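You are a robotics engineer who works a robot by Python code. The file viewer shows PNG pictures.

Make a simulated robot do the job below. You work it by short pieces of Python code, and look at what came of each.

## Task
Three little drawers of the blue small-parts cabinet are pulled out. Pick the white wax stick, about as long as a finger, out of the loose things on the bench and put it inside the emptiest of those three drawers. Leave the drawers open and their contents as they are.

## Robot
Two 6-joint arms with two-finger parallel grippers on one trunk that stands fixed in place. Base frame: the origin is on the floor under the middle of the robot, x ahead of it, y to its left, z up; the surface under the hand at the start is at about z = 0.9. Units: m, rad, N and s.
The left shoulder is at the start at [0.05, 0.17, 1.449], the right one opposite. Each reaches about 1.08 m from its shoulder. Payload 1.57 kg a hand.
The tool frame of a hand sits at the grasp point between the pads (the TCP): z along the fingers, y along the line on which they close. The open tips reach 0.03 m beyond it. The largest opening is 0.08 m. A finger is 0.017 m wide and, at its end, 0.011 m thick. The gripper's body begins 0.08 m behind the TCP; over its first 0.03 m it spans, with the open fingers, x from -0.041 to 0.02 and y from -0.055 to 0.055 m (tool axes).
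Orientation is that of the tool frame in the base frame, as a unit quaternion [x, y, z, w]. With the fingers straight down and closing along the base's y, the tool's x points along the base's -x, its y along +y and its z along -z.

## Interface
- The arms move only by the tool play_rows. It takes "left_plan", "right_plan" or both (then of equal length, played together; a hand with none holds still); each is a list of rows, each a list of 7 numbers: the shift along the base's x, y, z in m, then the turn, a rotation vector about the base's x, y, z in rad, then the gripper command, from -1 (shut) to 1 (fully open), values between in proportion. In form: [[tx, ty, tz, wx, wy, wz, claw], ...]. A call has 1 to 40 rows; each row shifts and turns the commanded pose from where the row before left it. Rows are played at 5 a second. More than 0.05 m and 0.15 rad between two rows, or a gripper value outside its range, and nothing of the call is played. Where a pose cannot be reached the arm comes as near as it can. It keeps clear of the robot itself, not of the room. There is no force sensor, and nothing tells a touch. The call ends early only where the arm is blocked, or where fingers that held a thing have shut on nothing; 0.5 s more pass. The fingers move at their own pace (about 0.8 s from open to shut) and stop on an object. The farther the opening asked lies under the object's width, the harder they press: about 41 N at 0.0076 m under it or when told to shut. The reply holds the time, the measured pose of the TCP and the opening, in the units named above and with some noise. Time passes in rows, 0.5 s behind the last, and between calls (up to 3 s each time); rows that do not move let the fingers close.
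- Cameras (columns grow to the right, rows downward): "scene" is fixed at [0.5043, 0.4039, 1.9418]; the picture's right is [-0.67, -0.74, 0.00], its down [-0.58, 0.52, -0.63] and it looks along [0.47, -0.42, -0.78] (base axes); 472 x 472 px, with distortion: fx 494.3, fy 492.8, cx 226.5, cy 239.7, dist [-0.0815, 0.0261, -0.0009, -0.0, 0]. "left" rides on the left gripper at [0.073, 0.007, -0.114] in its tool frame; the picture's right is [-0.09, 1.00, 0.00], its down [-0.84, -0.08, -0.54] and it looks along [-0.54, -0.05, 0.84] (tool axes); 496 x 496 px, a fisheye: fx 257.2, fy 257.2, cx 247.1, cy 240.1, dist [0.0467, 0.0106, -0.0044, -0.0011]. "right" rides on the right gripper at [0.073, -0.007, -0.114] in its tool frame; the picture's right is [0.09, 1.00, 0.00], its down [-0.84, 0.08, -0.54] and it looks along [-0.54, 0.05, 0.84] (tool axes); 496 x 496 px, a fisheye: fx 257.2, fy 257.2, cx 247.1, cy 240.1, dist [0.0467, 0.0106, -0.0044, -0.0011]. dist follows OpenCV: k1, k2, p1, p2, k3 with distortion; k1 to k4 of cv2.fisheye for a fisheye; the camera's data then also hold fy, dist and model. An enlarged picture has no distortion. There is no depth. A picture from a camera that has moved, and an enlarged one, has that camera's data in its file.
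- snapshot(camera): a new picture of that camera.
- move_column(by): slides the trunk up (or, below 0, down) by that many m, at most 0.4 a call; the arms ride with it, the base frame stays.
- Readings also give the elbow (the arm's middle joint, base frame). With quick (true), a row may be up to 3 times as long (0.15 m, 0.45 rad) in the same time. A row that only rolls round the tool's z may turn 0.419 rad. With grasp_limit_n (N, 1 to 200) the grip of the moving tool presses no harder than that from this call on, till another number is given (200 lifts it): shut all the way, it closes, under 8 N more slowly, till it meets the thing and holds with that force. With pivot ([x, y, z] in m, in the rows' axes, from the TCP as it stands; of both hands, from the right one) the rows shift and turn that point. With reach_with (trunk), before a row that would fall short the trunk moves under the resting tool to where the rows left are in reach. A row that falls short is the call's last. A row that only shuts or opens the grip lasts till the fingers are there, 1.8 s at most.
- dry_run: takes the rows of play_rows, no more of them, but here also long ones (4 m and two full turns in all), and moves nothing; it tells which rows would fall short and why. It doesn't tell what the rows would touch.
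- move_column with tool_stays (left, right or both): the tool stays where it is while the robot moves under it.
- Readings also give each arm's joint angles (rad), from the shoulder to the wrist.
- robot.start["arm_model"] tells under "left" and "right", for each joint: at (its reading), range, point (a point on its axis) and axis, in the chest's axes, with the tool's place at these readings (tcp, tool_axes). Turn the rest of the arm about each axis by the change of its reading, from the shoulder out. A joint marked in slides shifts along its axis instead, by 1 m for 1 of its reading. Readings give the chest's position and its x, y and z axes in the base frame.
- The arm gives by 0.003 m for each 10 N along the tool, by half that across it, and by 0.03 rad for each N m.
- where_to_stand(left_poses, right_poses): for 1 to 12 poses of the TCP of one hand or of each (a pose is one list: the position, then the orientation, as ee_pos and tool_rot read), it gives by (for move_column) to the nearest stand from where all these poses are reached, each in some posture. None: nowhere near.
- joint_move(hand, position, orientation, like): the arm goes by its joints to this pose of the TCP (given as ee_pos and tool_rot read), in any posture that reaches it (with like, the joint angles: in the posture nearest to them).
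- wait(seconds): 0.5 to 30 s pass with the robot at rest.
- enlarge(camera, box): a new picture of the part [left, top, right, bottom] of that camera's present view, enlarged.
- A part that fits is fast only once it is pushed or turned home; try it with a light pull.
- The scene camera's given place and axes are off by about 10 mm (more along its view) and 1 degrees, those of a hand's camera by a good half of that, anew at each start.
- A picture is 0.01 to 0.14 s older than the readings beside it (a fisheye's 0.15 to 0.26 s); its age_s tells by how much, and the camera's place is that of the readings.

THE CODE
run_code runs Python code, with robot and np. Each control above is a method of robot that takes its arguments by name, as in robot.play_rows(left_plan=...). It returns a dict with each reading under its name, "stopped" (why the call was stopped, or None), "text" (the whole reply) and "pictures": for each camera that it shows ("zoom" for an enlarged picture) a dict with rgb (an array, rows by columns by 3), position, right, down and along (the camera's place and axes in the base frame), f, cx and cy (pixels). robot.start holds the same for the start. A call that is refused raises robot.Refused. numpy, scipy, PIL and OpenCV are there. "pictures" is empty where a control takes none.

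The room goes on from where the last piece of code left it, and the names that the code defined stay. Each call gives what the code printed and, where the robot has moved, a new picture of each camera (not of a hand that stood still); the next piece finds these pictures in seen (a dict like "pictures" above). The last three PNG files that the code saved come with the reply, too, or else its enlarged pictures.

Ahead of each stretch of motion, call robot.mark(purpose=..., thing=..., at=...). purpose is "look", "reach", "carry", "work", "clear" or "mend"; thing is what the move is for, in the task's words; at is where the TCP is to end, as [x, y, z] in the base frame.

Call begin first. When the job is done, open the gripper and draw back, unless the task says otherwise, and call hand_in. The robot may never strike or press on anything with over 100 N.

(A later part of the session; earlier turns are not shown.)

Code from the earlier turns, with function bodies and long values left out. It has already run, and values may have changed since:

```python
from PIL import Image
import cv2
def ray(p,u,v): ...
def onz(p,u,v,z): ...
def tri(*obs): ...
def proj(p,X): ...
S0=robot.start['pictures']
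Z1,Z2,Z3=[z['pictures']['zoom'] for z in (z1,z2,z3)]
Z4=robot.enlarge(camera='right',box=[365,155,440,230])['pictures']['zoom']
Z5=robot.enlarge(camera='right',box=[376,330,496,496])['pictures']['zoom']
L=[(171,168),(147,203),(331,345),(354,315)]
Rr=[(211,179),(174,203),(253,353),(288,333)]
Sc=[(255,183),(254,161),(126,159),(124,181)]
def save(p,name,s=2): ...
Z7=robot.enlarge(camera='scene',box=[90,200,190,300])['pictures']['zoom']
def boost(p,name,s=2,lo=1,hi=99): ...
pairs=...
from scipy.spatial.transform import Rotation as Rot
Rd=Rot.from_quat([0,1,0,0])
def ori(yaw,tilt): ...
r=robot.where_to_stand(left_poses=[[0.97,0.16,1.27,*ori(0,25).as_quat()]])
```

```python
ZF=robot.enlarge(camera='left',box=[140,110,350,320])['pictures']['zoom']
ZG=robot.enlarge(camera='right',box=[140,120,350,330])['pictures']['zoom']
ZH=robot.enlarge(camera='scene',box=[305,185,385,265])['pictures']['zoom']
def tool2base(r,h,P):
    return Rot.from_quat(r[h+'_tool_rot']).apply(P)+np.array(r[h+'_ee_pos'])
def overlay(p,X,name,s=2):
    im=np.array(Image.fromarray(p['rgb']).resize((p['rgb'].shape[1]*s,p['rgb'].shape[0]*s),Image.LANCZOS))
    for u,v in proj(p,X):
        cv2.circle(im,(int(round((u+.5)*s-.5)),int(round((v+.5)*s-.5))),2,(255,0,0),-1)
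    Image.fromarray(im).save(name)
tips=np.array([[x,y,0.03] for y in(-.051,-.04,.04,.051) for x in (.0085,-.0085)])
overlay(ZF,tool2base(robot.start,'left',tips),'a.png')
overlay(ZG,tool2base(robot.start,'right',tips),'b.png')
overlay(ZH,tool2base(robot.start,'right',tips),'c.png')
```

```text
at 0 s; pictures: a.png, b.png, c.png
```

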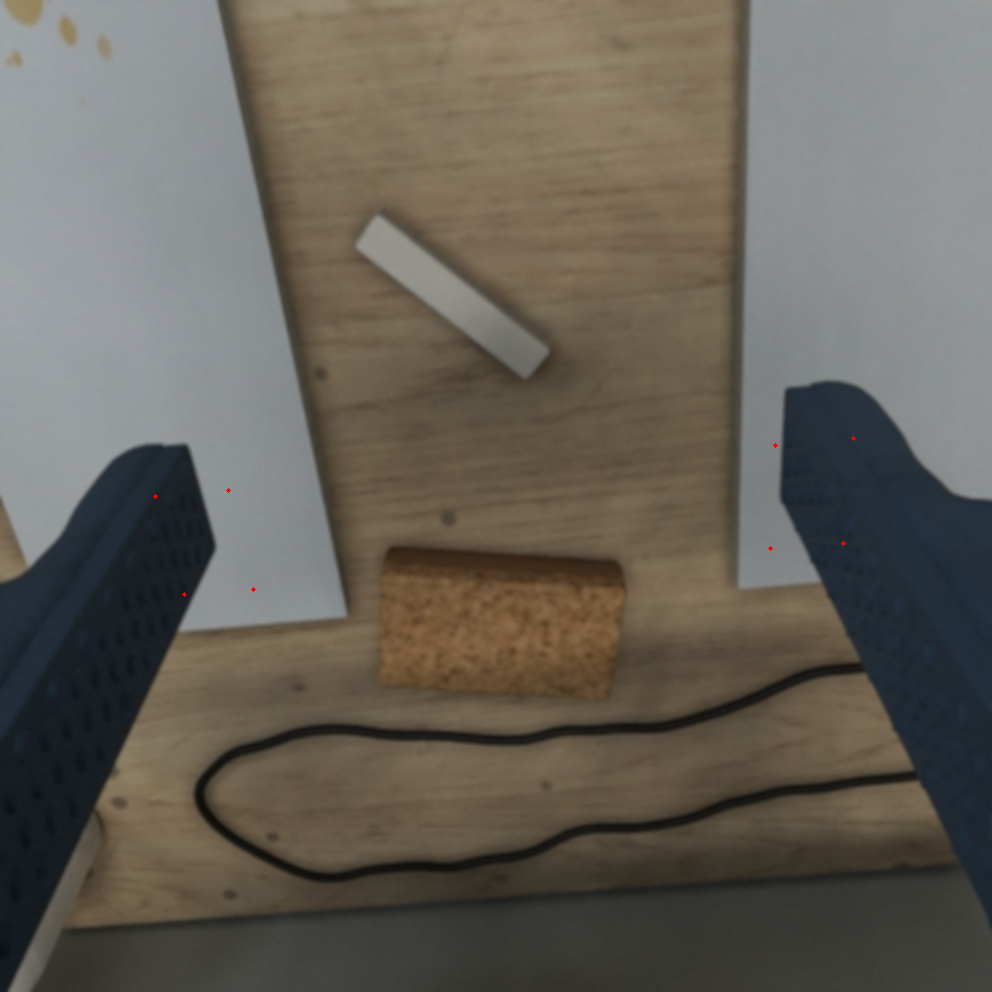

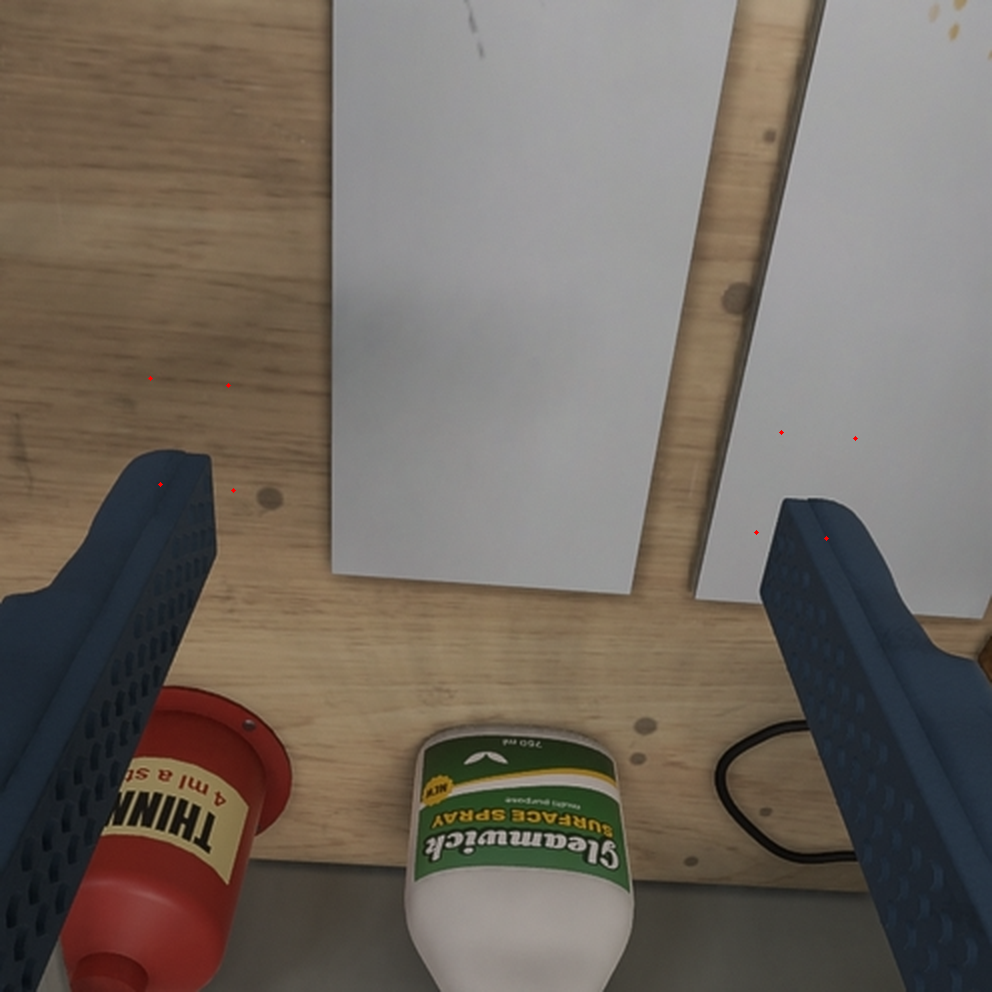

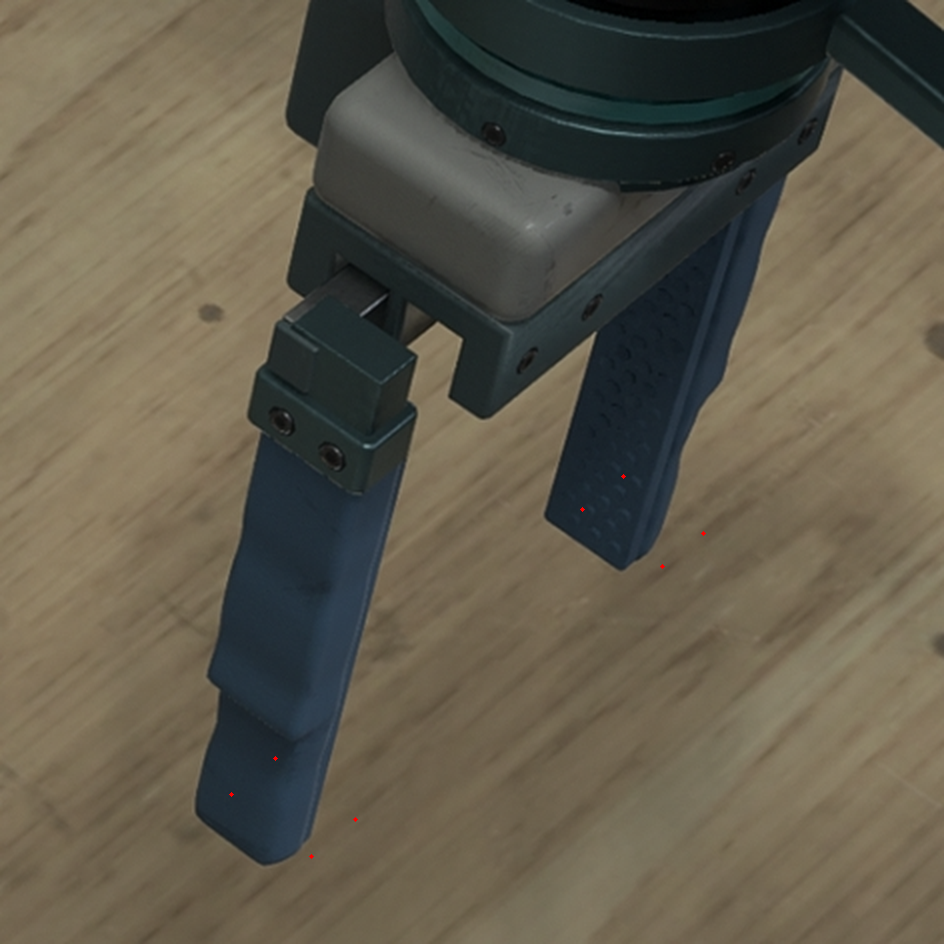

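```python
from scipy.optimize import least_squares
def px(u,v,s): return ((u+.5)/s-.5,(v+.5)/s-.5)
views={}
def addview(n,p,cam,r): views[n]=(p,cam,r)
st=robot.start
for n,p,c in [('s',S0['scene'],'scene'),('l',S0['left'],'left'),('r',S0['right'],'right'),('Z1',Z1,'scene'),('Z2',Z2,'scene'),('Z3',Z3,'left'),('Z4',Z4,'right'),('Z5',Z5,'right'),('Z7',Z7,'scene'),('ZF',ZF,'left'),('ZG',ZG,'right'),('ZH',ZH,'scene')]: addview(n,p,c,st)
obs=[] # point, view, uv, sigma(px)
def O(pt,**kw):
    for v,(u,w,s) in kw.items():
        p=views[v][0]; base={'scene':494,'left':257,'right':257}[views[v][1]]
        obs.append((pt,v,px(u,w,s),max(0.5,0.25*p['f']/base)))
O('b2nl',s=(973,1382,3),l=(508,3,3),r=(1229,110,3))
O('b2nr',l=(266,77,3),r=(993,39,3))
O('b1nl',l=(220,98,3),r=(934,25,3))
O('b1nr',s=(1240,1091,3),l=(49,184,3))
O('b1fr',s=(836,768,3),l=(240,749,3),r=(617,718,3))
O('b2fl',l=(625,714,3),r=(1062,750,3))
O('b3fr',s=(379,1128,3),l=(906,694,3),r=(1266,765,3))
O('b3fl',s=(193,1271,3),l=(1137,675,3),r=(1393,775,3))
O('k1',s=(803,1408,3),l=(702,103,3),r=(1316,269,3))
O('k2',s=(883,777,3),l=(203,711,3),r=(574,666,3))
O('k3',l=(698,643,3),r=(1137,697,3))
O('k4',s=(654,1092,3),l=(609,542,3))
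O('kc1',s=(1219,1026,3),l=(35,263,3),r=(574,74,3))
O('kc2',s=(1142,966,3),l=(61,369,3),r=(566,214,3))
O('kc3',s=(1231,877,3),r=(342,223,3))
O('kc4',s=(1307,931,3),r=(343,89,3))
O('d1',l=(480,346,3),r=(1107,397,3),s=(823,1159,3))
O('d2',l=(474,288,3),r=(1124,344,3),s=(851,1191,3))
O('d3',l=(443,234,3),r=(1117,284,3),s=(896,1213,3))
for i,(a,b,c) in enumerate(zip(L,Rr,Sc)): O('w%d'%i,Z3=(*a,1),Z4=(*b,1),Z2=(*c,1))
for k,(c,b) in pairs.items(): O(k,Z5=(*c,2),Z1=(*b,2))
for i,o in enumerate(obs):
    if o[0] in pairs: obs[i]=(*o[:3],o[3]*3)
# tool features
tobs=[]
def T(v,h,s,**kw):
    for k,(u,w) in kw.items():
        p=views[v][0]; base={'scene':494,'left':257,'right':257}[views[v][1]]
        tobs.append((k,v,h,px(u,w,s),max(0.5,0.25*p['f']/base)))
T('l','left',3,s0=(197,1147),s1=(380,1175),s2=(995,1164),s3=(1232,1118))
T('r','right',3,s0=(313,1236),s1=(504,1271),s2=(998,1276),s3=(1165,1251))
T('ZH','right',2,s3=(527,360),s2=(592,307),s1=(745,181),s0=(807,131),t1=(546,519),t0=(623,570))
T('ZF','left',2,t0=(187,445),t1=(216,547),t2=(786,389),t3=(781,497))
T('ZG','right',2,t0=(210,456),t1=(216,553),t2=(785,499),t3=(761,594))
def corr(p,cam,r,c):
    q=dict(p)
    if cam=='scene': dp=c[:3];dR=Rot.from_rotvec(c[3:])
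    else:
        Rt=Rot.from_quat(r[cam+'_tool_rot']);dp=Rt.apply(c[:3]);dR=Rot.from_rotvec(Rt.apply(c[3:]))
    q['position']=p['position']+dp
    for a in('right','down','along'): q[a]=dR.apply(np.array(p[a]))
    return q
def BA(verbose=True):
    names=sorted({o[0] for o in obs})
    X0=[tri(*[(views[o[1]][0],*o[2]) for o in obs if o[0]==n])[0] for n in names]
    x0=np.r_[np.zeros(18),[.02,.04,.022,-.085,.0085,.03,0.9],np.ravel(X0)]
    def res(x):
        C=dict(zip(('scene','left','right'),x[:18].reshape(3,6)))
        xs,y1,y2,zs,tx,tz,zb=x[18:25];P=dict(zip(names,x[25:].reshape(-1,3)))
        V={n:corr(p,c,r,C[c]) for n,(p,c,r) in views.items()}
        out=[]
        for pt,v,uv,sg in obs: out+=list((proj(V[v],P[pt])[0]-uv)/sg)
        for k,v,h,uv,sg in tobs:
            w=views[v][2][h+'_gripper_width']/2
            F={'s0':(xs,-y1,zs),'s1':(xs,-y2,zs),'s2':(xs,y2,zs),'s3':(xs,y1,zs),'t0':(tx,-w,tz),'t1':(-tx,-w,tz),'t2':(tx,w,tz),'t3':(-tx,w,tz)}
            out+=list((proj(V[v],tool2base(views[v][2],h,np.array(F[k])))[0]-uv)/sg)
        out+=list(C['scene']/np.r_[[.01]*3,[.015]*3])
        for h in('left','right'): out+=list(C[h]/np.r_[[.005]*3,[.009]*3])
        out+=[(tx-.0085)/.0005,(tz-.03)/.0007]
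        out+=[(P[n][2]-zb)/.0005 for n in names if n[0]=='k']
        return np.array(out)
    s=least_squares(res,x0,loss='soft_l1',x_scale=0.01)
    x=s.x;cov=np.linalg.inv(s.jac.T@s.jac);sd=np.sqrt(np.diag(cov))
    C=dict(zip(('scene','left','right'),x[:18].reshape(3,6)));P=dict(zip(names,x[25:].reshape(-1,3)))
    if verbose:
        print(C,x[18:25],sd[18:25],'rms',np.sqrt(np.mean(s.fun**2)))
        for n,e in zip(names,sd[25:].reshape(-1,3)): print(n,P[n],e)
        for i,o in enumerate(obs+tobs):
            if np.abs(s.fun[2*i:2*i+2]).max()>2: print('outlier',o[:2],s.fun[2*i:2*i+2])
    return C,P,x[24]
C,P,zb=BA()
```

```text
{'scene': array([-0.0009, -0.0113, -0.0048,  0.0066, -0.0099, -0.0129]), 'left': array([-0.0118,  0.0007,  0.0083, -0.0036, -0.0013,  0.0044]), 'right': array([ 0.0054, -0.0006,  0.0101, -0.0088, -0.0002,  0.0016])} [ 0.0187  0.0334  0.0183 -0.0864  0.0079  0.0298  0.9002] [0.0006 0.0003 0.0001 0.0008 0.0001 0.0007 0.0015] rms 0.6162479480098686
b1fr [ 0.9897 -0.2292  0.9106] [0.002  0.0013 0.0025]
b1nl [ 0.5732 -0.0907  0.9091] [0.0015 0.0007 0.002 ]
b1nr [ 0.573  -0.2296  0.9084] [0.0016 0.0027 0.0037]
b2fl [0.989  0.0775 0.9121] [0.0019 0.0009 0.0023]
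b2nl [0.5733 0.0787 0.91  ] [0.0015 0.0008 0.0022]
b2nr [ 0.5729 -0.0598  0.9085] [0.0017 0.0007 0.002 ]
b3fl [0.9891 0.4178 0.9173] [0.0018 0.0013 0.0023]
b3fr [0.987  0.2585 0.9192] [0.0019 0.001  0.0025]
d1 [0.7512 0.0368 0.9116] [0.0014 0.0006 0.0018]
d2 [0.7199 0.0397 0.9122] [0.0014 0.0006 0.0018]
d3 [0.6879 0.0282 0.9115] [0.0013 0.0007 0.0018]
div1 [1.0399 0.1032 1.2981] [0.0015 0.0013 0.0015]
div2 [1.0405 0.2012 1.2979] [0.0014 0.0013 0.0015]
div3 [1.0397 0.2976 1.2981] [0.0014 0.0014 0.0015]
k1 [0.6415 0.1681 0.9001] [0.0014 0.0007 0.0016]
k2 [ 0.9592 -0.2584  0.9002] [0.002  0.0011 0.0016]
k3 [0.9485 0.1298 0.9002] [0.0019 0.0009 0.0016]
k4 [0.8769 0.0862 0.9002] [0.0018 0.001  0.0016]
kc1 [ 0.6149 -0.2661  0.9003] [0.0015 0.001  0.0016]
kc2 [ 0.6894 -0.2666  0.9004] [0.0014 0.0013 0.0016]
kc3 [ 0.6895 -0.3922  0.9002] [0.0015 0.0013 0.0016]
kc4 [ 0.615  -0.3923  0.9002] [0.0016 0.0013 0.0016]
mid_lfb [0.9215 0.1943 1.2282] [0.0012 0.0014 0.0014]
mid_lft [0.9216 0.1931 1.2875] [0.0011 0.0013 0.0012]
w0 [0.8149 0.123  0.9134] [0.0013 0.0004 0.0013]
w1 [0.8254 0.1129 0.914 ] [0.0013 0.0004 0.0013]
w2 [0.8832 0.1729 0.9144] [0.0014 0.0005 0.0015]
w3 [0.873  0.1828 0.9143] [0.0013 0.0005 0.0014]
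outlier ('w0', 'Z2') [-2.5113 -0.1664]
at 0 s; pictures: none, as the robot has not moved
```

```python
from scipy.spatial.transform import Slerp
LT=0.22
def wrist(r,h): return tool2base(r,h,np.array([0,0,-LT]))
def smooth(n):
    t=np.arange(1,n+1)/n;return t*t*(3-2*t)
def rows_from(p0,R0,poses,claws):
    out=[]
    for (p,R),c in zip(poses,claws):
        out.append([*map(float,p-p0),*map(float,(R*R0.inv()).as_rotvec()),float(c)]);p0,R0=p,R
    return out
def pose_tip(tipxy,yaw,tilt,zW):
    R=ori(yaw,tilt);z=R.apply([0,0,1])
    return np.r_[np.array(tipxy)-0.03*z[:2],zW+LT*z[2]],R
TILT=32.;YAW=45.9
stick=np.mean([P['w%d'%i] for i in range(4)],0);print(stick)
pl=np.array(st['left_ee_pos']);pr=np.array(st['right_ee_pos'])
s=smooth(12)
lp=[pose_tip(pl[:2]+(stick[:2]-pl[:2])*a,YAW*a,TILT*a,pl[2]+LT) for a in s]
rp=[pose_tip(pr[:2]+np.array([0.06,0])*a,0,52*a,pr[2]+LT) for a in s]
lrows=rows_from(pl,Rot.from_quat(st['left_tool_rot']),lp,1-1.0*s)
rrows=rows_from(pr,Rot.from_quat(st['right_tool_rot']),rp,[1]*12)
print(robot.dry_run(left_plan=lrows,right_plan=rrows)['text'])
print(lp[-1][0],rp[-1][0])
```

```text
[0.8491 0.1479 0.914 ]
every row is in reach
[0.8381 0.1365 1.2605] [ 0.8298 -0.1698  1.3114]
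at 0 s; pictures: scene
```

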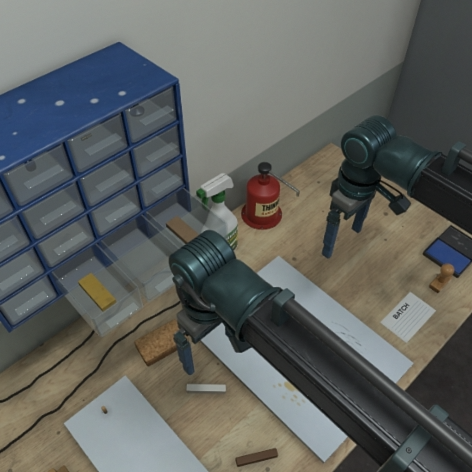

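```python
robot.mark(purpose='reach',thing='white wax stick',at=[0.838,0.1365,0.932])
r1=robot.play_rows(left_plan=lrows,right_plan=rrows);print(r1['text'])
A1=robot.enlarge(camera='scene',box=[85,180,225,320])['pictures']['zoom']
A2=robot.snapshot(camera='left')['pictures']['left']
A3=robot.snapshot(camera='right')['pictures']['right']
save(A1,'a.png');save(A2,'b.png',3);save(A3,'c.png',3)
```

```text
t: 3.5
left_ee_pos: [0.8377, 0.1375, 1.2615]
left_tool_rot: [-0.374, 0.886, 0.105, 0.254]
left_gripper_width: 0.04
left_joint angles: [-0.162, 0.0, 0.148, 0.166, -0.469, -1.262, 1.037]
left_elbow: [0.6567, 0.0699, 1.4503]
right_ee_pos: [0.827, -0.1707, 1.3135]
right_tool_rot: [0.001, 0.899, -0.002, 0.438]
right_gripper_width: 0.0799
right_joint angles: [-0.002, 0.0, 0.093, 0.112, -0.007, -0.663, 0.007]
right_elbow: [0.553, -0.1678, 1.4499]
left joints allow a turn about the tool's z of: [4.014, -1.92]
right joints allow a turn about the tool's z of: [2.967, -2.967]
trunk travel left (down, up): [-0.954, 0.016]
chest position: [0.0018, -0.0011, 1.4506]
chest axes: [[1.0, 0.0, -0.0014], [0.0, 1.0, 0.0001], [0.0014, -0.0001, 1.0]]
at 3 s; pictures: scene, right, left, a.png, b.png, c.png
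```

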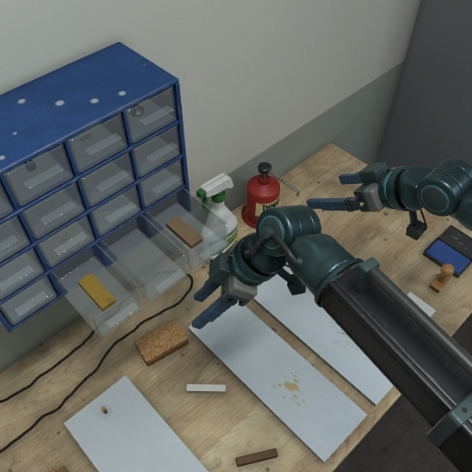

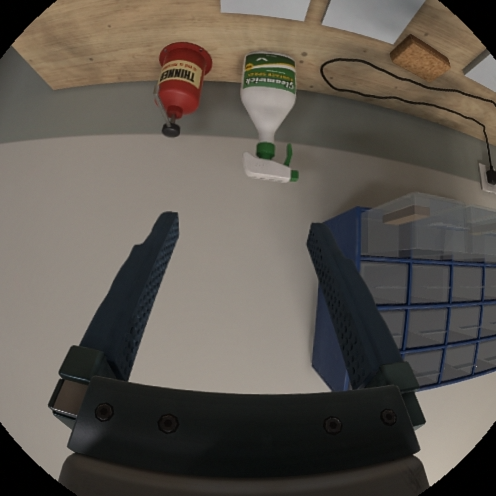

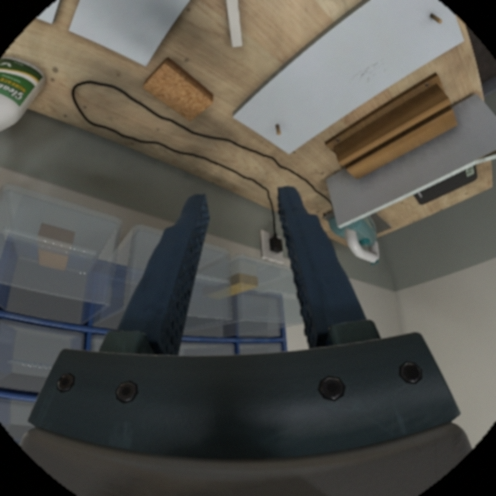

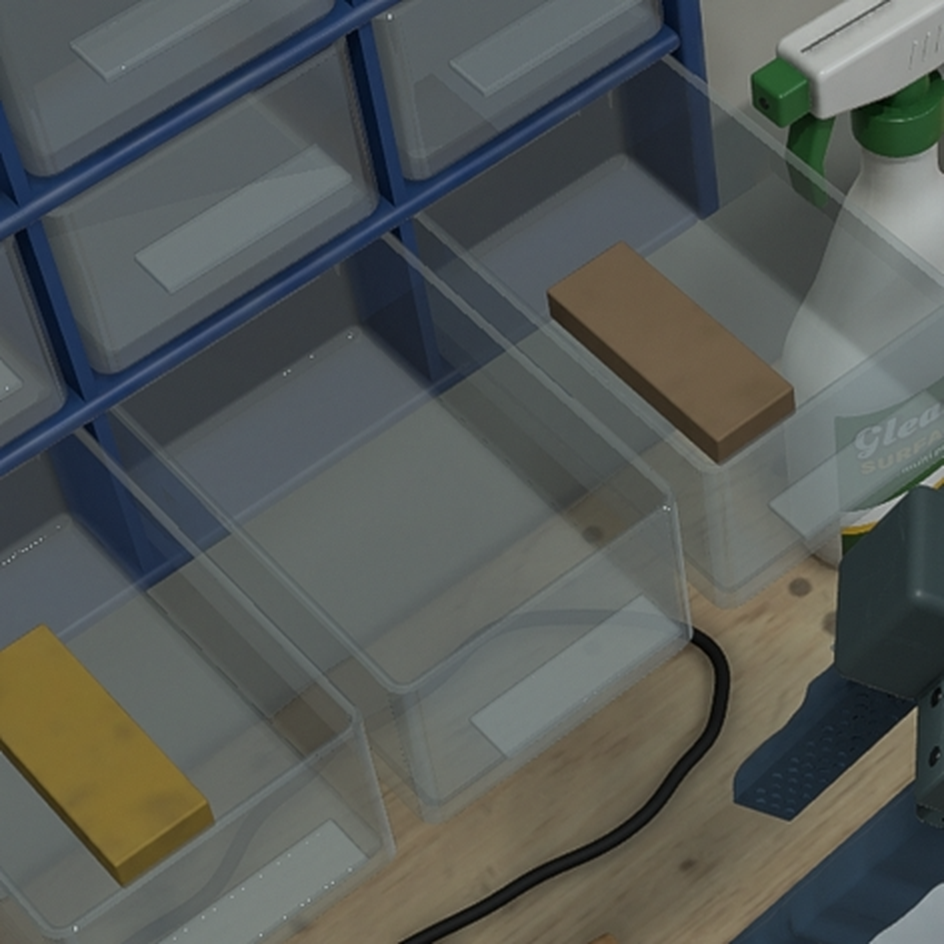

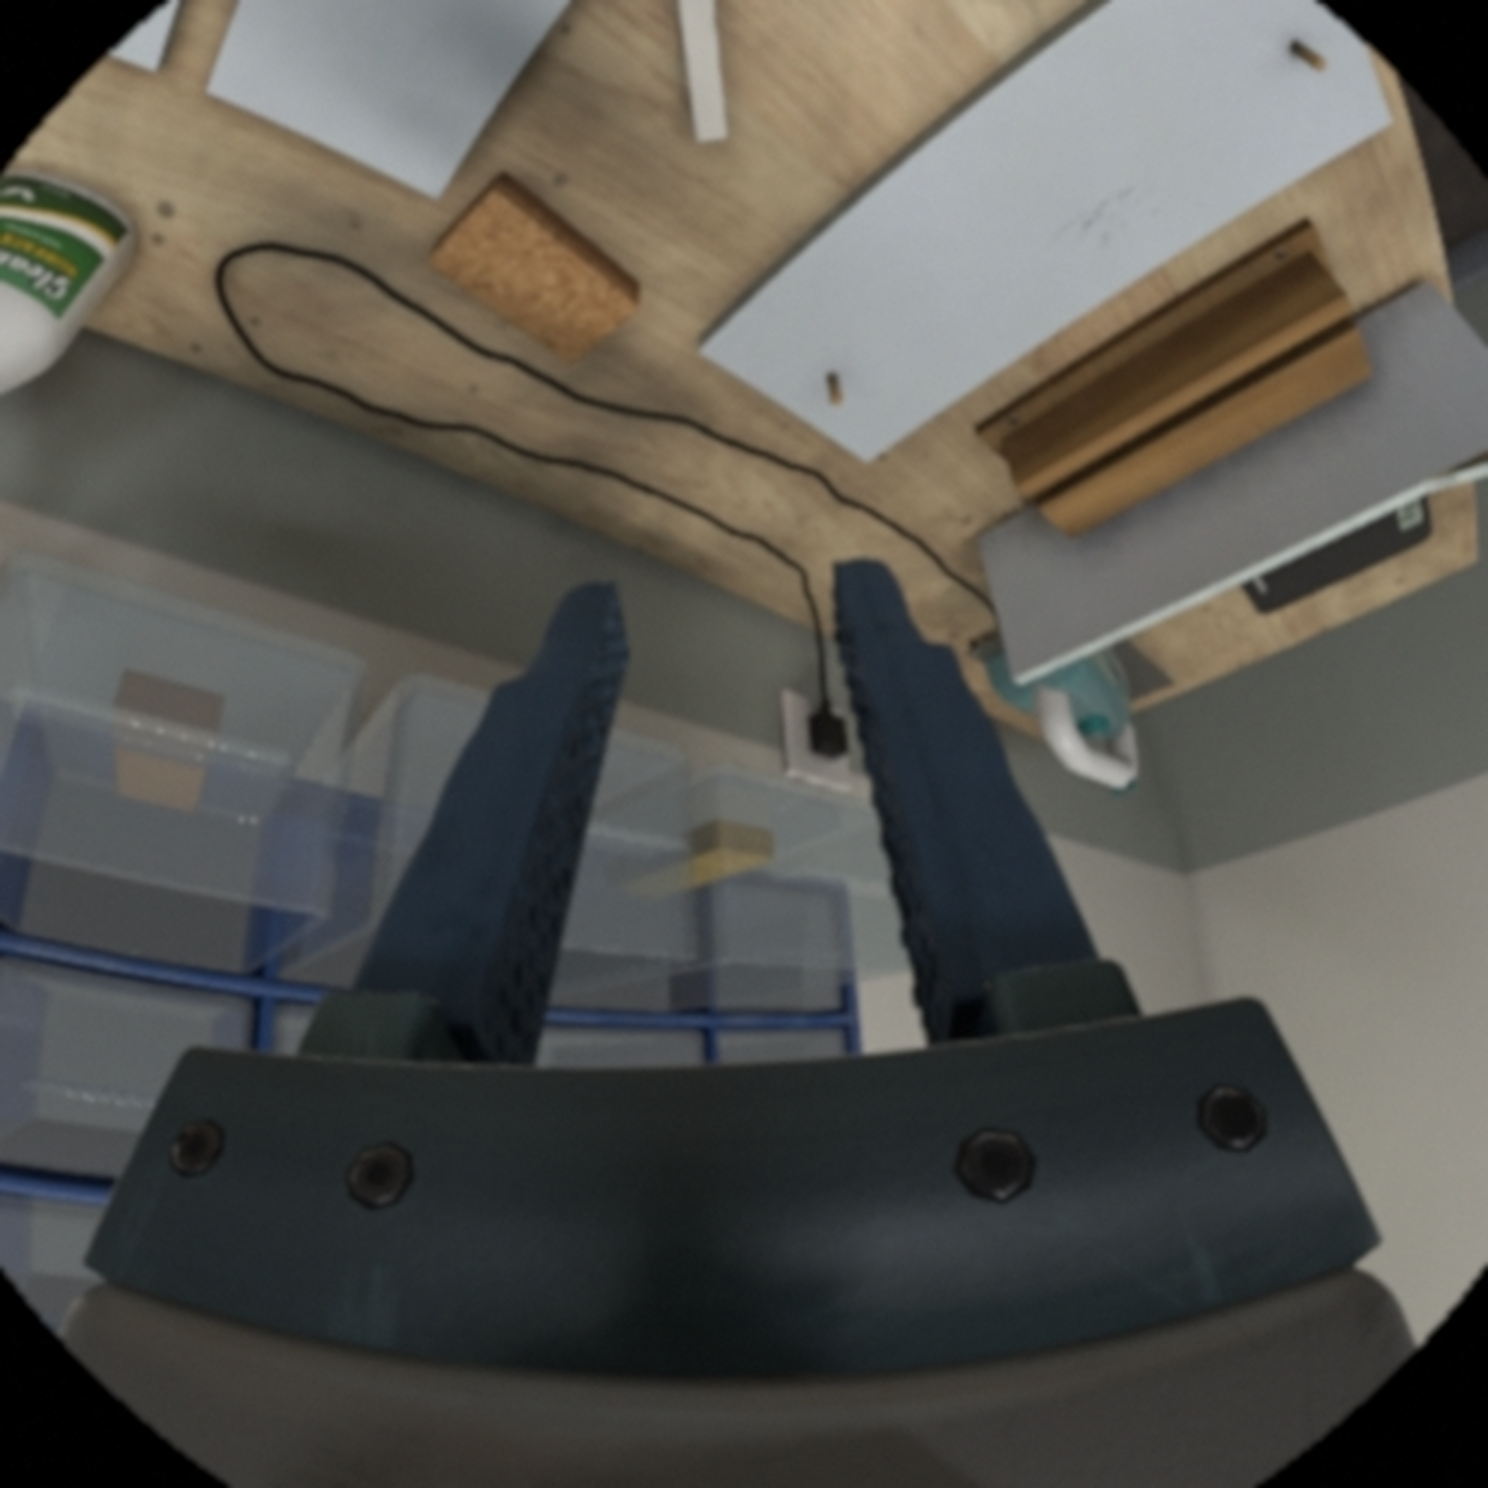

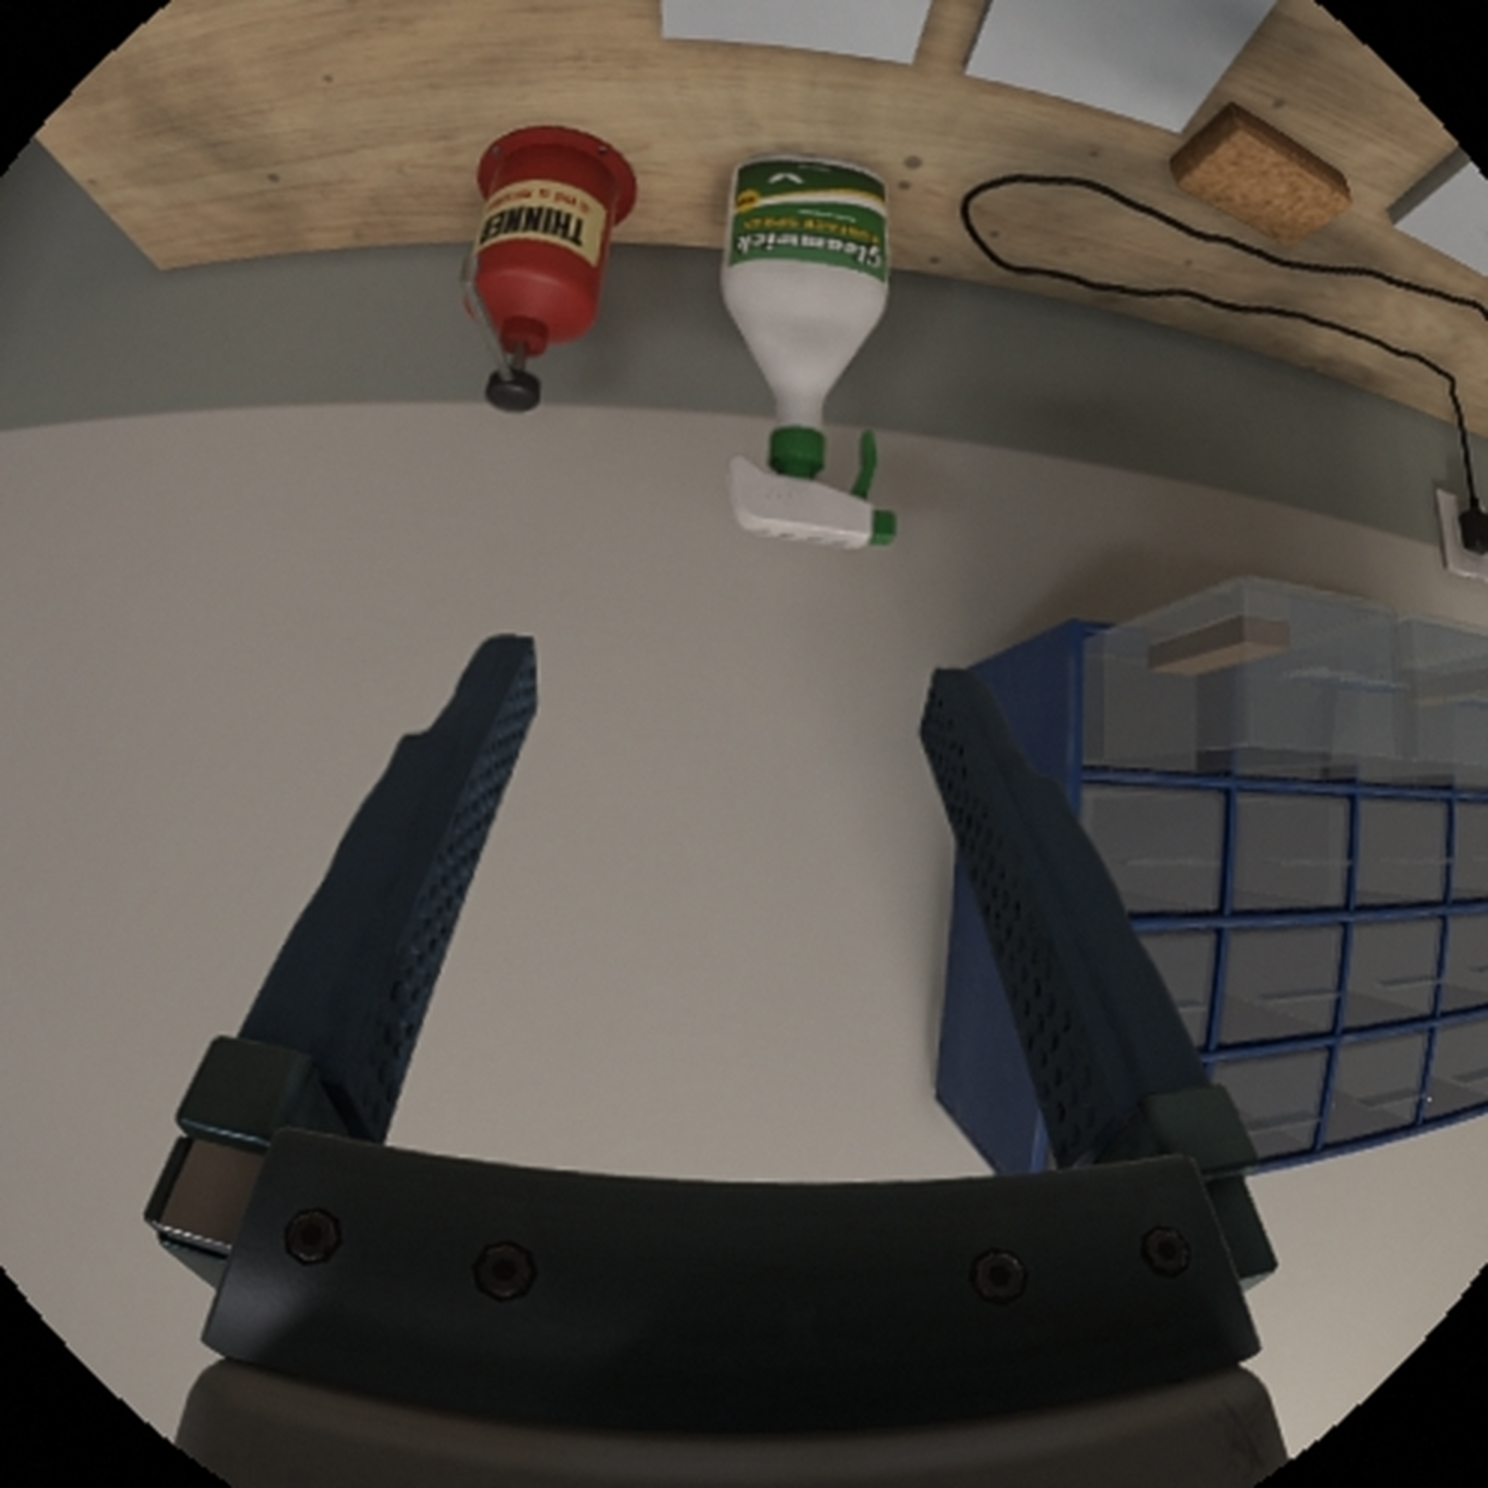

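```python
addview('A1',A1,'scene',r1);addview('A2',A2,'left',r1);addview('A3',A3,'right',r1)
n0=len(obs)
O('br_nb_lo',A1=(795,410,2),A2=(122,668,3),A3=(1243,615,3))
O('br_nb_hi',A1=(720,463,2),A2=(226,697,3),A3=(1290,623,3))
O('br_ft_lo',A1=(622,241,2),A2=(117,793,3),A3=(1148,668,3))
O('br_ft_hi',A1=(548,291,2),A2=(198,812,3))
O('ye_nb_lo',A1=(214,820,2),A2=(719,818,3))
O('ye_nb_hi',A1=(123,886,2),A2=(773,826,3))
O('div1',A1=(400,208,2),A2=(266,987,3),A3=(1232,784,3))
O('div2',A1=(95,402,2),A3=(1355,790,3))
O('b2fl',A2=(439,198,3),A3=(1181,131,3))
O('b3fr',A2=(700,352,3),A3=(1397,228,3))
O('b3fl',A2=(869,463,3))
O('k3',A2=(560,179,3),A3=(1278,102,3))
O('b1fr',A3=(662,37,3))
O('w2',A2=(697,143,3));O('w3',A2=(727,138,3))
for i in range(n0,len(obs)): obs[i]=(*obs[i][:3],obs[i][3]*1.5)
C,P,zb=BA()
A1c=corr(A1,'scene',r1,C['scene'])
for n,uv in dict(fl=(400,692),fr=(674,500),bl=(112,408),br=(388,235)).items(): print(n,onz(A1c,*px(*uv,2),P['mid_lft'][2]))
print('tip',tool2base(r1,'left',np.array([0,0,.03])))
```

```text
{'scene': array([ 0.0015, -0.011 , -0.0022,  0.0066, -0.0063, -0.013 ]), 'left': array([-0.0123,  0.0007,  0.007 , -0.004 ,  0.0028,  0.0048]), 'right': array([ 0.0048, -0.0006,  0.0087, -0.0091,  0.0042,  0.0021])} [ 0.0184  0.0333  0.0183 -0.0876  0.0079  0.0288  0.9012] [0.0004 0.0003 0.0001 0.0007 0.0001 0.0007 0.0013] rms 0.6804659824006927
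b1fr [ 0.9892 -0.23    0.91  ] [0.0018 0.0016 0.0026]
b1nl [ 0.5719 -0.0904  0.911 ] [0.0011 0.0007 0.0017]
b1nr [ 0.5716 -0.2295  0.9102] [0.0013 0.0027 0.0035]
b2fl [0.9877 0.0782 0.9124] [0.0016 0.0009 0.0022]
b2nl [0.5721 0.0789 0.912 ] [0.0011 0.0008 0.0019]
b2nr [ 0.5716 -0.0595  0.9105] [0.0014 0.0007 0.0017]
b3fl [0.9881 0.4182 0.9178] [0.0013 0.0013 0.0021]
b3fr [0.9859 0.2588 0.9202] [0.0013 0.0011 0.0019]
br_ft_hi [1.0288 0.0693 1.2447] [0.0014 0.0007 0.0011]
br_ft_lo [1.0309 0.0411 1.2432] [0.0013 0.0007 0.0012]
br_nb_hi [0.9572 0.0684 1.2327] [0.001  0.0005 0.001 ]
br_nb_lo [0.9571 0.0407 1.2327] [0.001  0.0006 0.0009]
d1 [0.75   0.037  0.9128] [0.0009 0.0006 0.0016]
d2 [0.7187 0.0399 0.9136] [0.0009 0.0006 0.0016]
d3 [0.6867 0.0284 0.913 ] [0.0009 0.0006 0.0016]
div1 [1.0402 0.1028 1.2974] [0.0012 0.0007 0.001 ]
div2 [1.0393 0.1996 1.2976] [0.0011 0.0009 0.0011]
div3 [1.0404 0.2978 1.2981] [0.0013 0.0013 0.0012]
k1 [0.6403 0.1683 0.9011] [0.0009 0.0007 0.0014]
k2 [ 0.9575 -0.258   0.9011] [0.0015 0.0011 0.0014]
k3 [0.9472 0.1299 0.9011] [0.0012 0.0008 0.0014]
k4 [0.8755 0.0864 0.9012] [0.0013 0.001  0.0014]
kc1 [ 0.6134 -0.2662  0.9013] [0.0011 0.001  0.0014]
kc2 [ 0.688  -0.2666  0.9014] [0.001  0.0013 0.0014]
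kc3 [ 0.6881 -0.3923  0.9012] [0.0011 0.0013 0.0014]
kc4 [ 0.6135 -0.3925  0.9012] [0.0012 0.0013 0.0014]
mid_lfb [0.9218 0.1944 1.2287] [0.0012 0.0014 0.0012]
mid_lft [0.9222 0.1932 1.2881] [0.001  0.0012 0.0009]
w0 [0.8137 0.1232 0.9144] [0.0007 0.0004 0.0011]
w1 [0.8242 0.113  0.9149] [0.0007 0.0004 0.0011]
w2 [0.8822 0.1731 0.9151] [0.0008 0.0005 0.0012]
w3 [0.8719 0.183  0.9149] [0.0007 0.0005 0.0012]
ye_nb_hi [0.9579 0.2617 1.2311] [0.0013 0.001  0.0015]
ye_nb_lo [0.9572 0.2346 1.2328] [0.0012 0.0009 0.0013]
outlier ('w0', 'Z2') [-2.2648 -0.1686]
outlier ('div2', 'Z1') [2.0173 0.2512]
outlier ('t3', 'ZG') [-2.0473 -1.4142]
fl [0.9215 0.1938 1.2881]
fr [0.9208 0.1095 1.2881]
bl [1.0418 0.1947 1.2881]
br [1.041  0.1079 1.2881]
tip [0.8488 0.1488 1.236 ]
at 3 s; pictures: none, as the robot has not moved
```

```python
r2=robot.move_column(by=-0.295);print(r2['text'])
print('tip',tool2base(r2,'left',np.array([0,0,.03])),'rtip',tool2base(r2,'right',np.array([0,0,.03])))
B1=robot.enlarge(camera='left',box=[140,40,350,250])['pictures']['zoom']
B1c=corr(B1,'left',r2,C['left'])
overlay(B1c,np.array([P['w%d'%i] for i in range(4)]),'a.png')
B2=robot.enlarge(camera='scene',box=[160,220,400,460])['pictures']['zoom'];save(B2,'b.png')
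```

```text
t: 7.2
left_ee_pos: [0.8365, 0.1378, 0.9658]
left_tool_rot: [-0.375, 0.885, 0.107, 0.256]
left_gripper_width: 0.04
left_joint angles: [-0.164, 0.0, 0.148, 0.164, -0.478, -1.26, 1.042]
left_elbow: [0.6552, 0.0713, 1.1553]
right_ee_pos: [0.829, -0.1706, 1.0171]
right_tool_rot: [0.001, 0.899, -0.001, 0.439]
right_gripper_width: 0.0799
right_joint angles: [-0.002, 0.0, 0.091, 0.112, -0.005, -0.66, 0.005]
right_elbow: [0.5521, -0.1661, 1.1542]
trunk travel left (down, up): [-0.659, 0.311]
chest position: [0.0017, 0.0005, 1.1541]
chest axes: [[1.0, 0.0, -0.0016], [0.0, 1.0, 0.0001], [0.0016, -0.0001, 1.0]]
tip [0.8477 0.1492 0.9404] rtip [ 0.8527 -0.1707  0.9987]
at 7 s; pictures: scene, right, left, a.png, b.png
```

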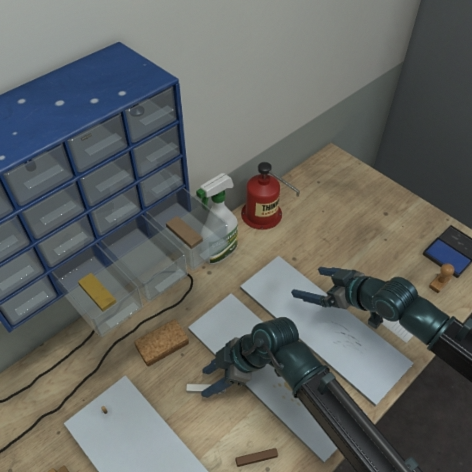

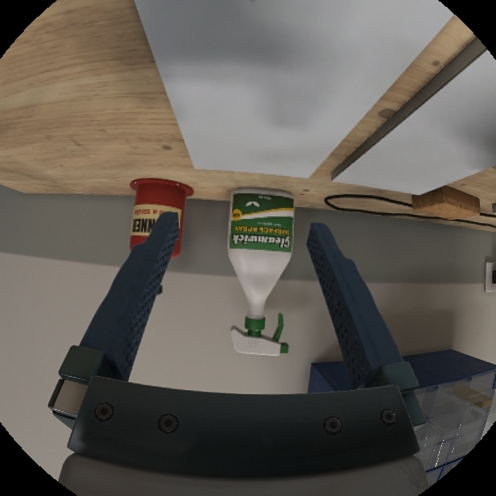

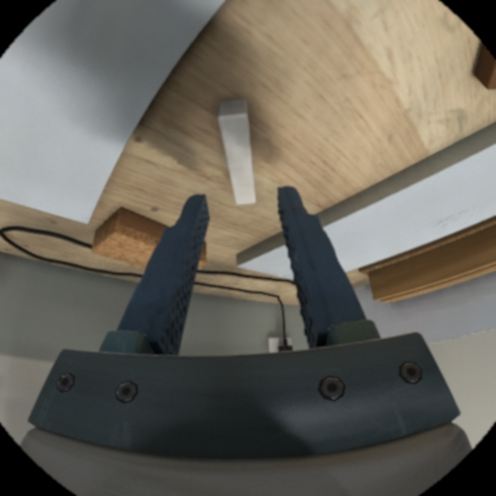

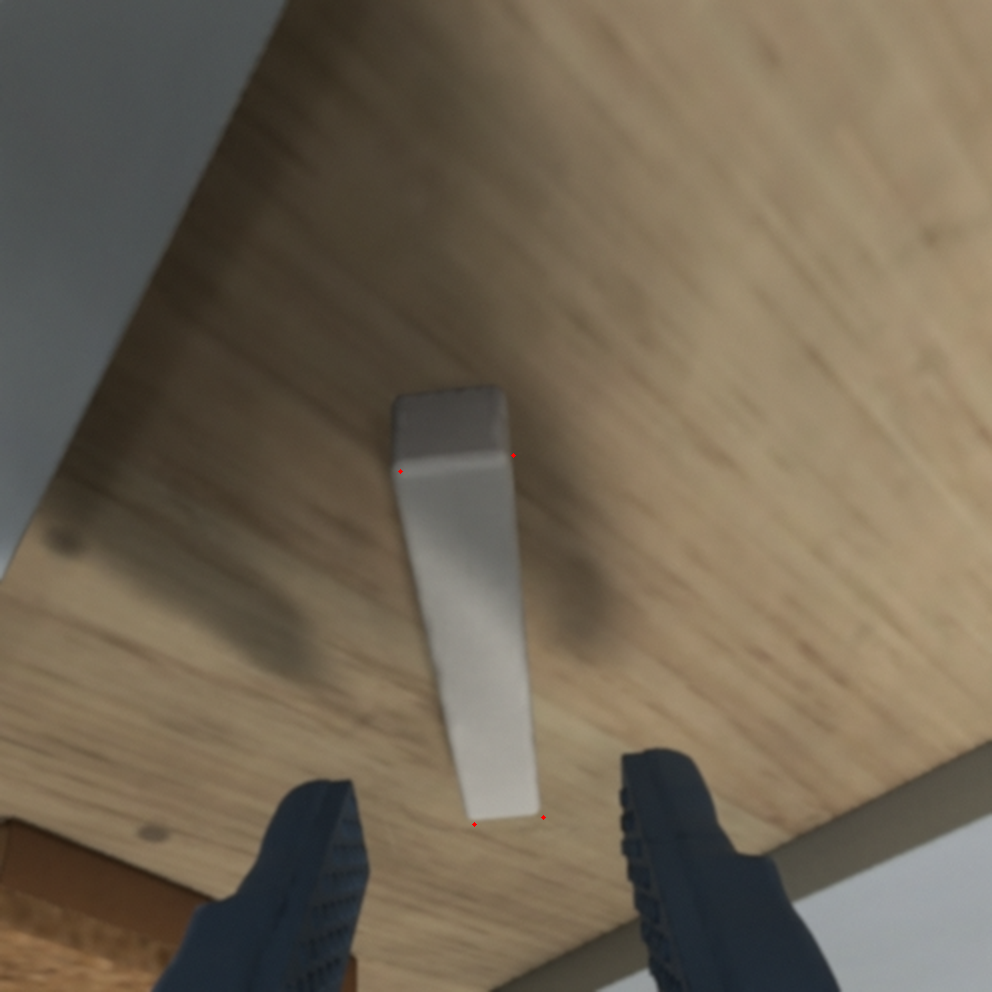

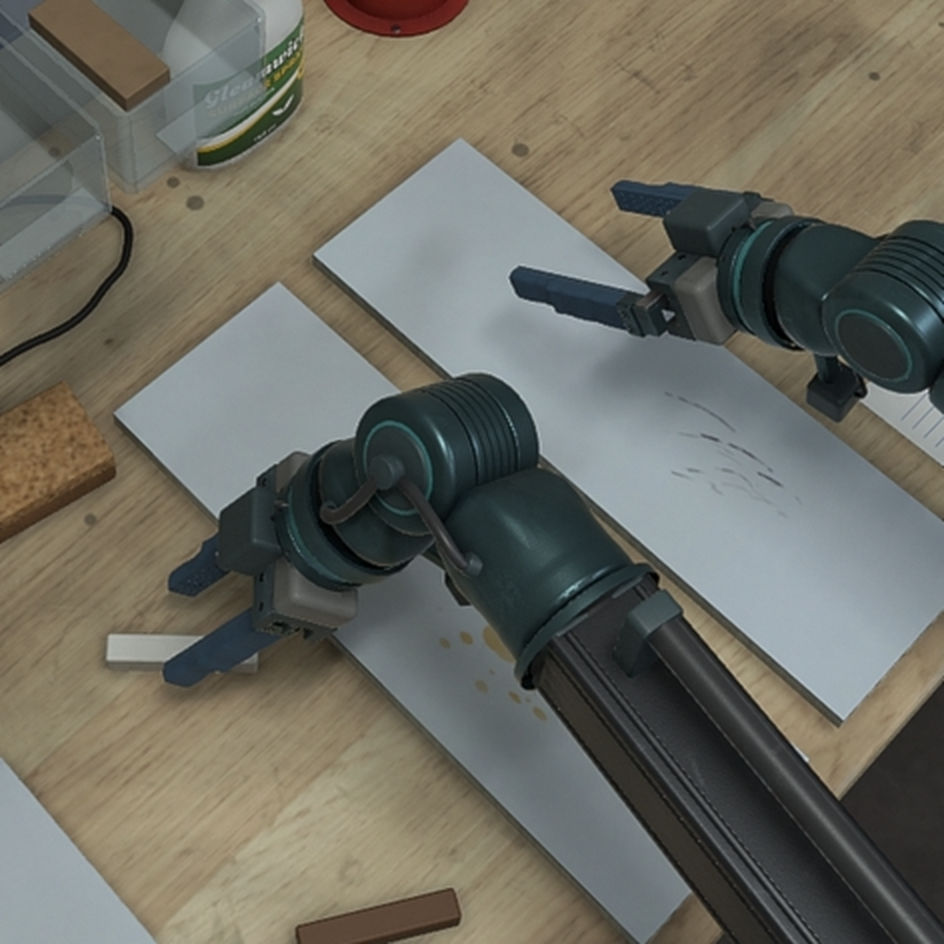

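```python
ax=np.array([np.cos(np.radians(YAW)),np.sin(np.radians(YAW)),0]);ne=(P['w0']+P['w1'])/2
zs=[]
for uv in [(450,389),(452,460)]:
    o,d=ray(B1c,*px(*uv,2));X=o+d*((ne-o)@ax)/(d@ax);print(X);zs.append(X[2])
assert 0.897<zs[0]<0.9035
r3=robot.move_column(by=-0.033)
print('tip',tool2base(r3,'left',np.array([0,0,.03])),r3['stopped'])
r4=robot.play_rows(left_plan=[[0,0,0,0,0,0,-1]],grasp_limit_n=18);print(r4['text'])
print('tip',tool2base(r4,'left',np.array([0,0,.03])))
G1=robot.enlarge(camera='left',box=[140,90,350,300])['pictures']['zoom'];save(G1,'a.png')
```

```text
[0.8193 0.1178 0.8999]
[0.8194 0.1177 0.9139]
tip [0.8482 0.1488 0.9073] None
t: 10.2
left_ee_pos: [0.8374, 0.1375, 0.9326]
left_tool_rot: [-0.374, 0.885, 0.109, 0.255]
left_gripper_width: 0.0152
left_joint angles: [-0.166, 0.0, 0.148, 0.166, -0.478, -1.264, 1.038]
left_elbow: [0.6566, 0.0653, 1.122]
right_ee_pos: [0.828, -0.1689, 0.9846]
right_tool_rot: [0.001, 0.898, -0.001, 0.439]
right_gripper_width: 0.0799
right_joint angles: [-0.002, 0.0, 0.093, 0.112, -0.007, -0.66, 0.007]
right_elbow: [0.5511, -0.1677, 1.1207]
left joints allow a turn about the tool's z of: [4.014, -1.92]
trunk travel left (down, up): [-0.626, 0.344]
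chest position: [0.0021, -0.0008, 1.1196]
chest axes: [[1.0, 0.0, -0.0015], [0.0, 1.0, 0.0001], [0.0015, -0.0001, 1.0]]
tip [0.8485 0.149  0.9072]
at 10 s; pictures: scene, right, left, a.png
```

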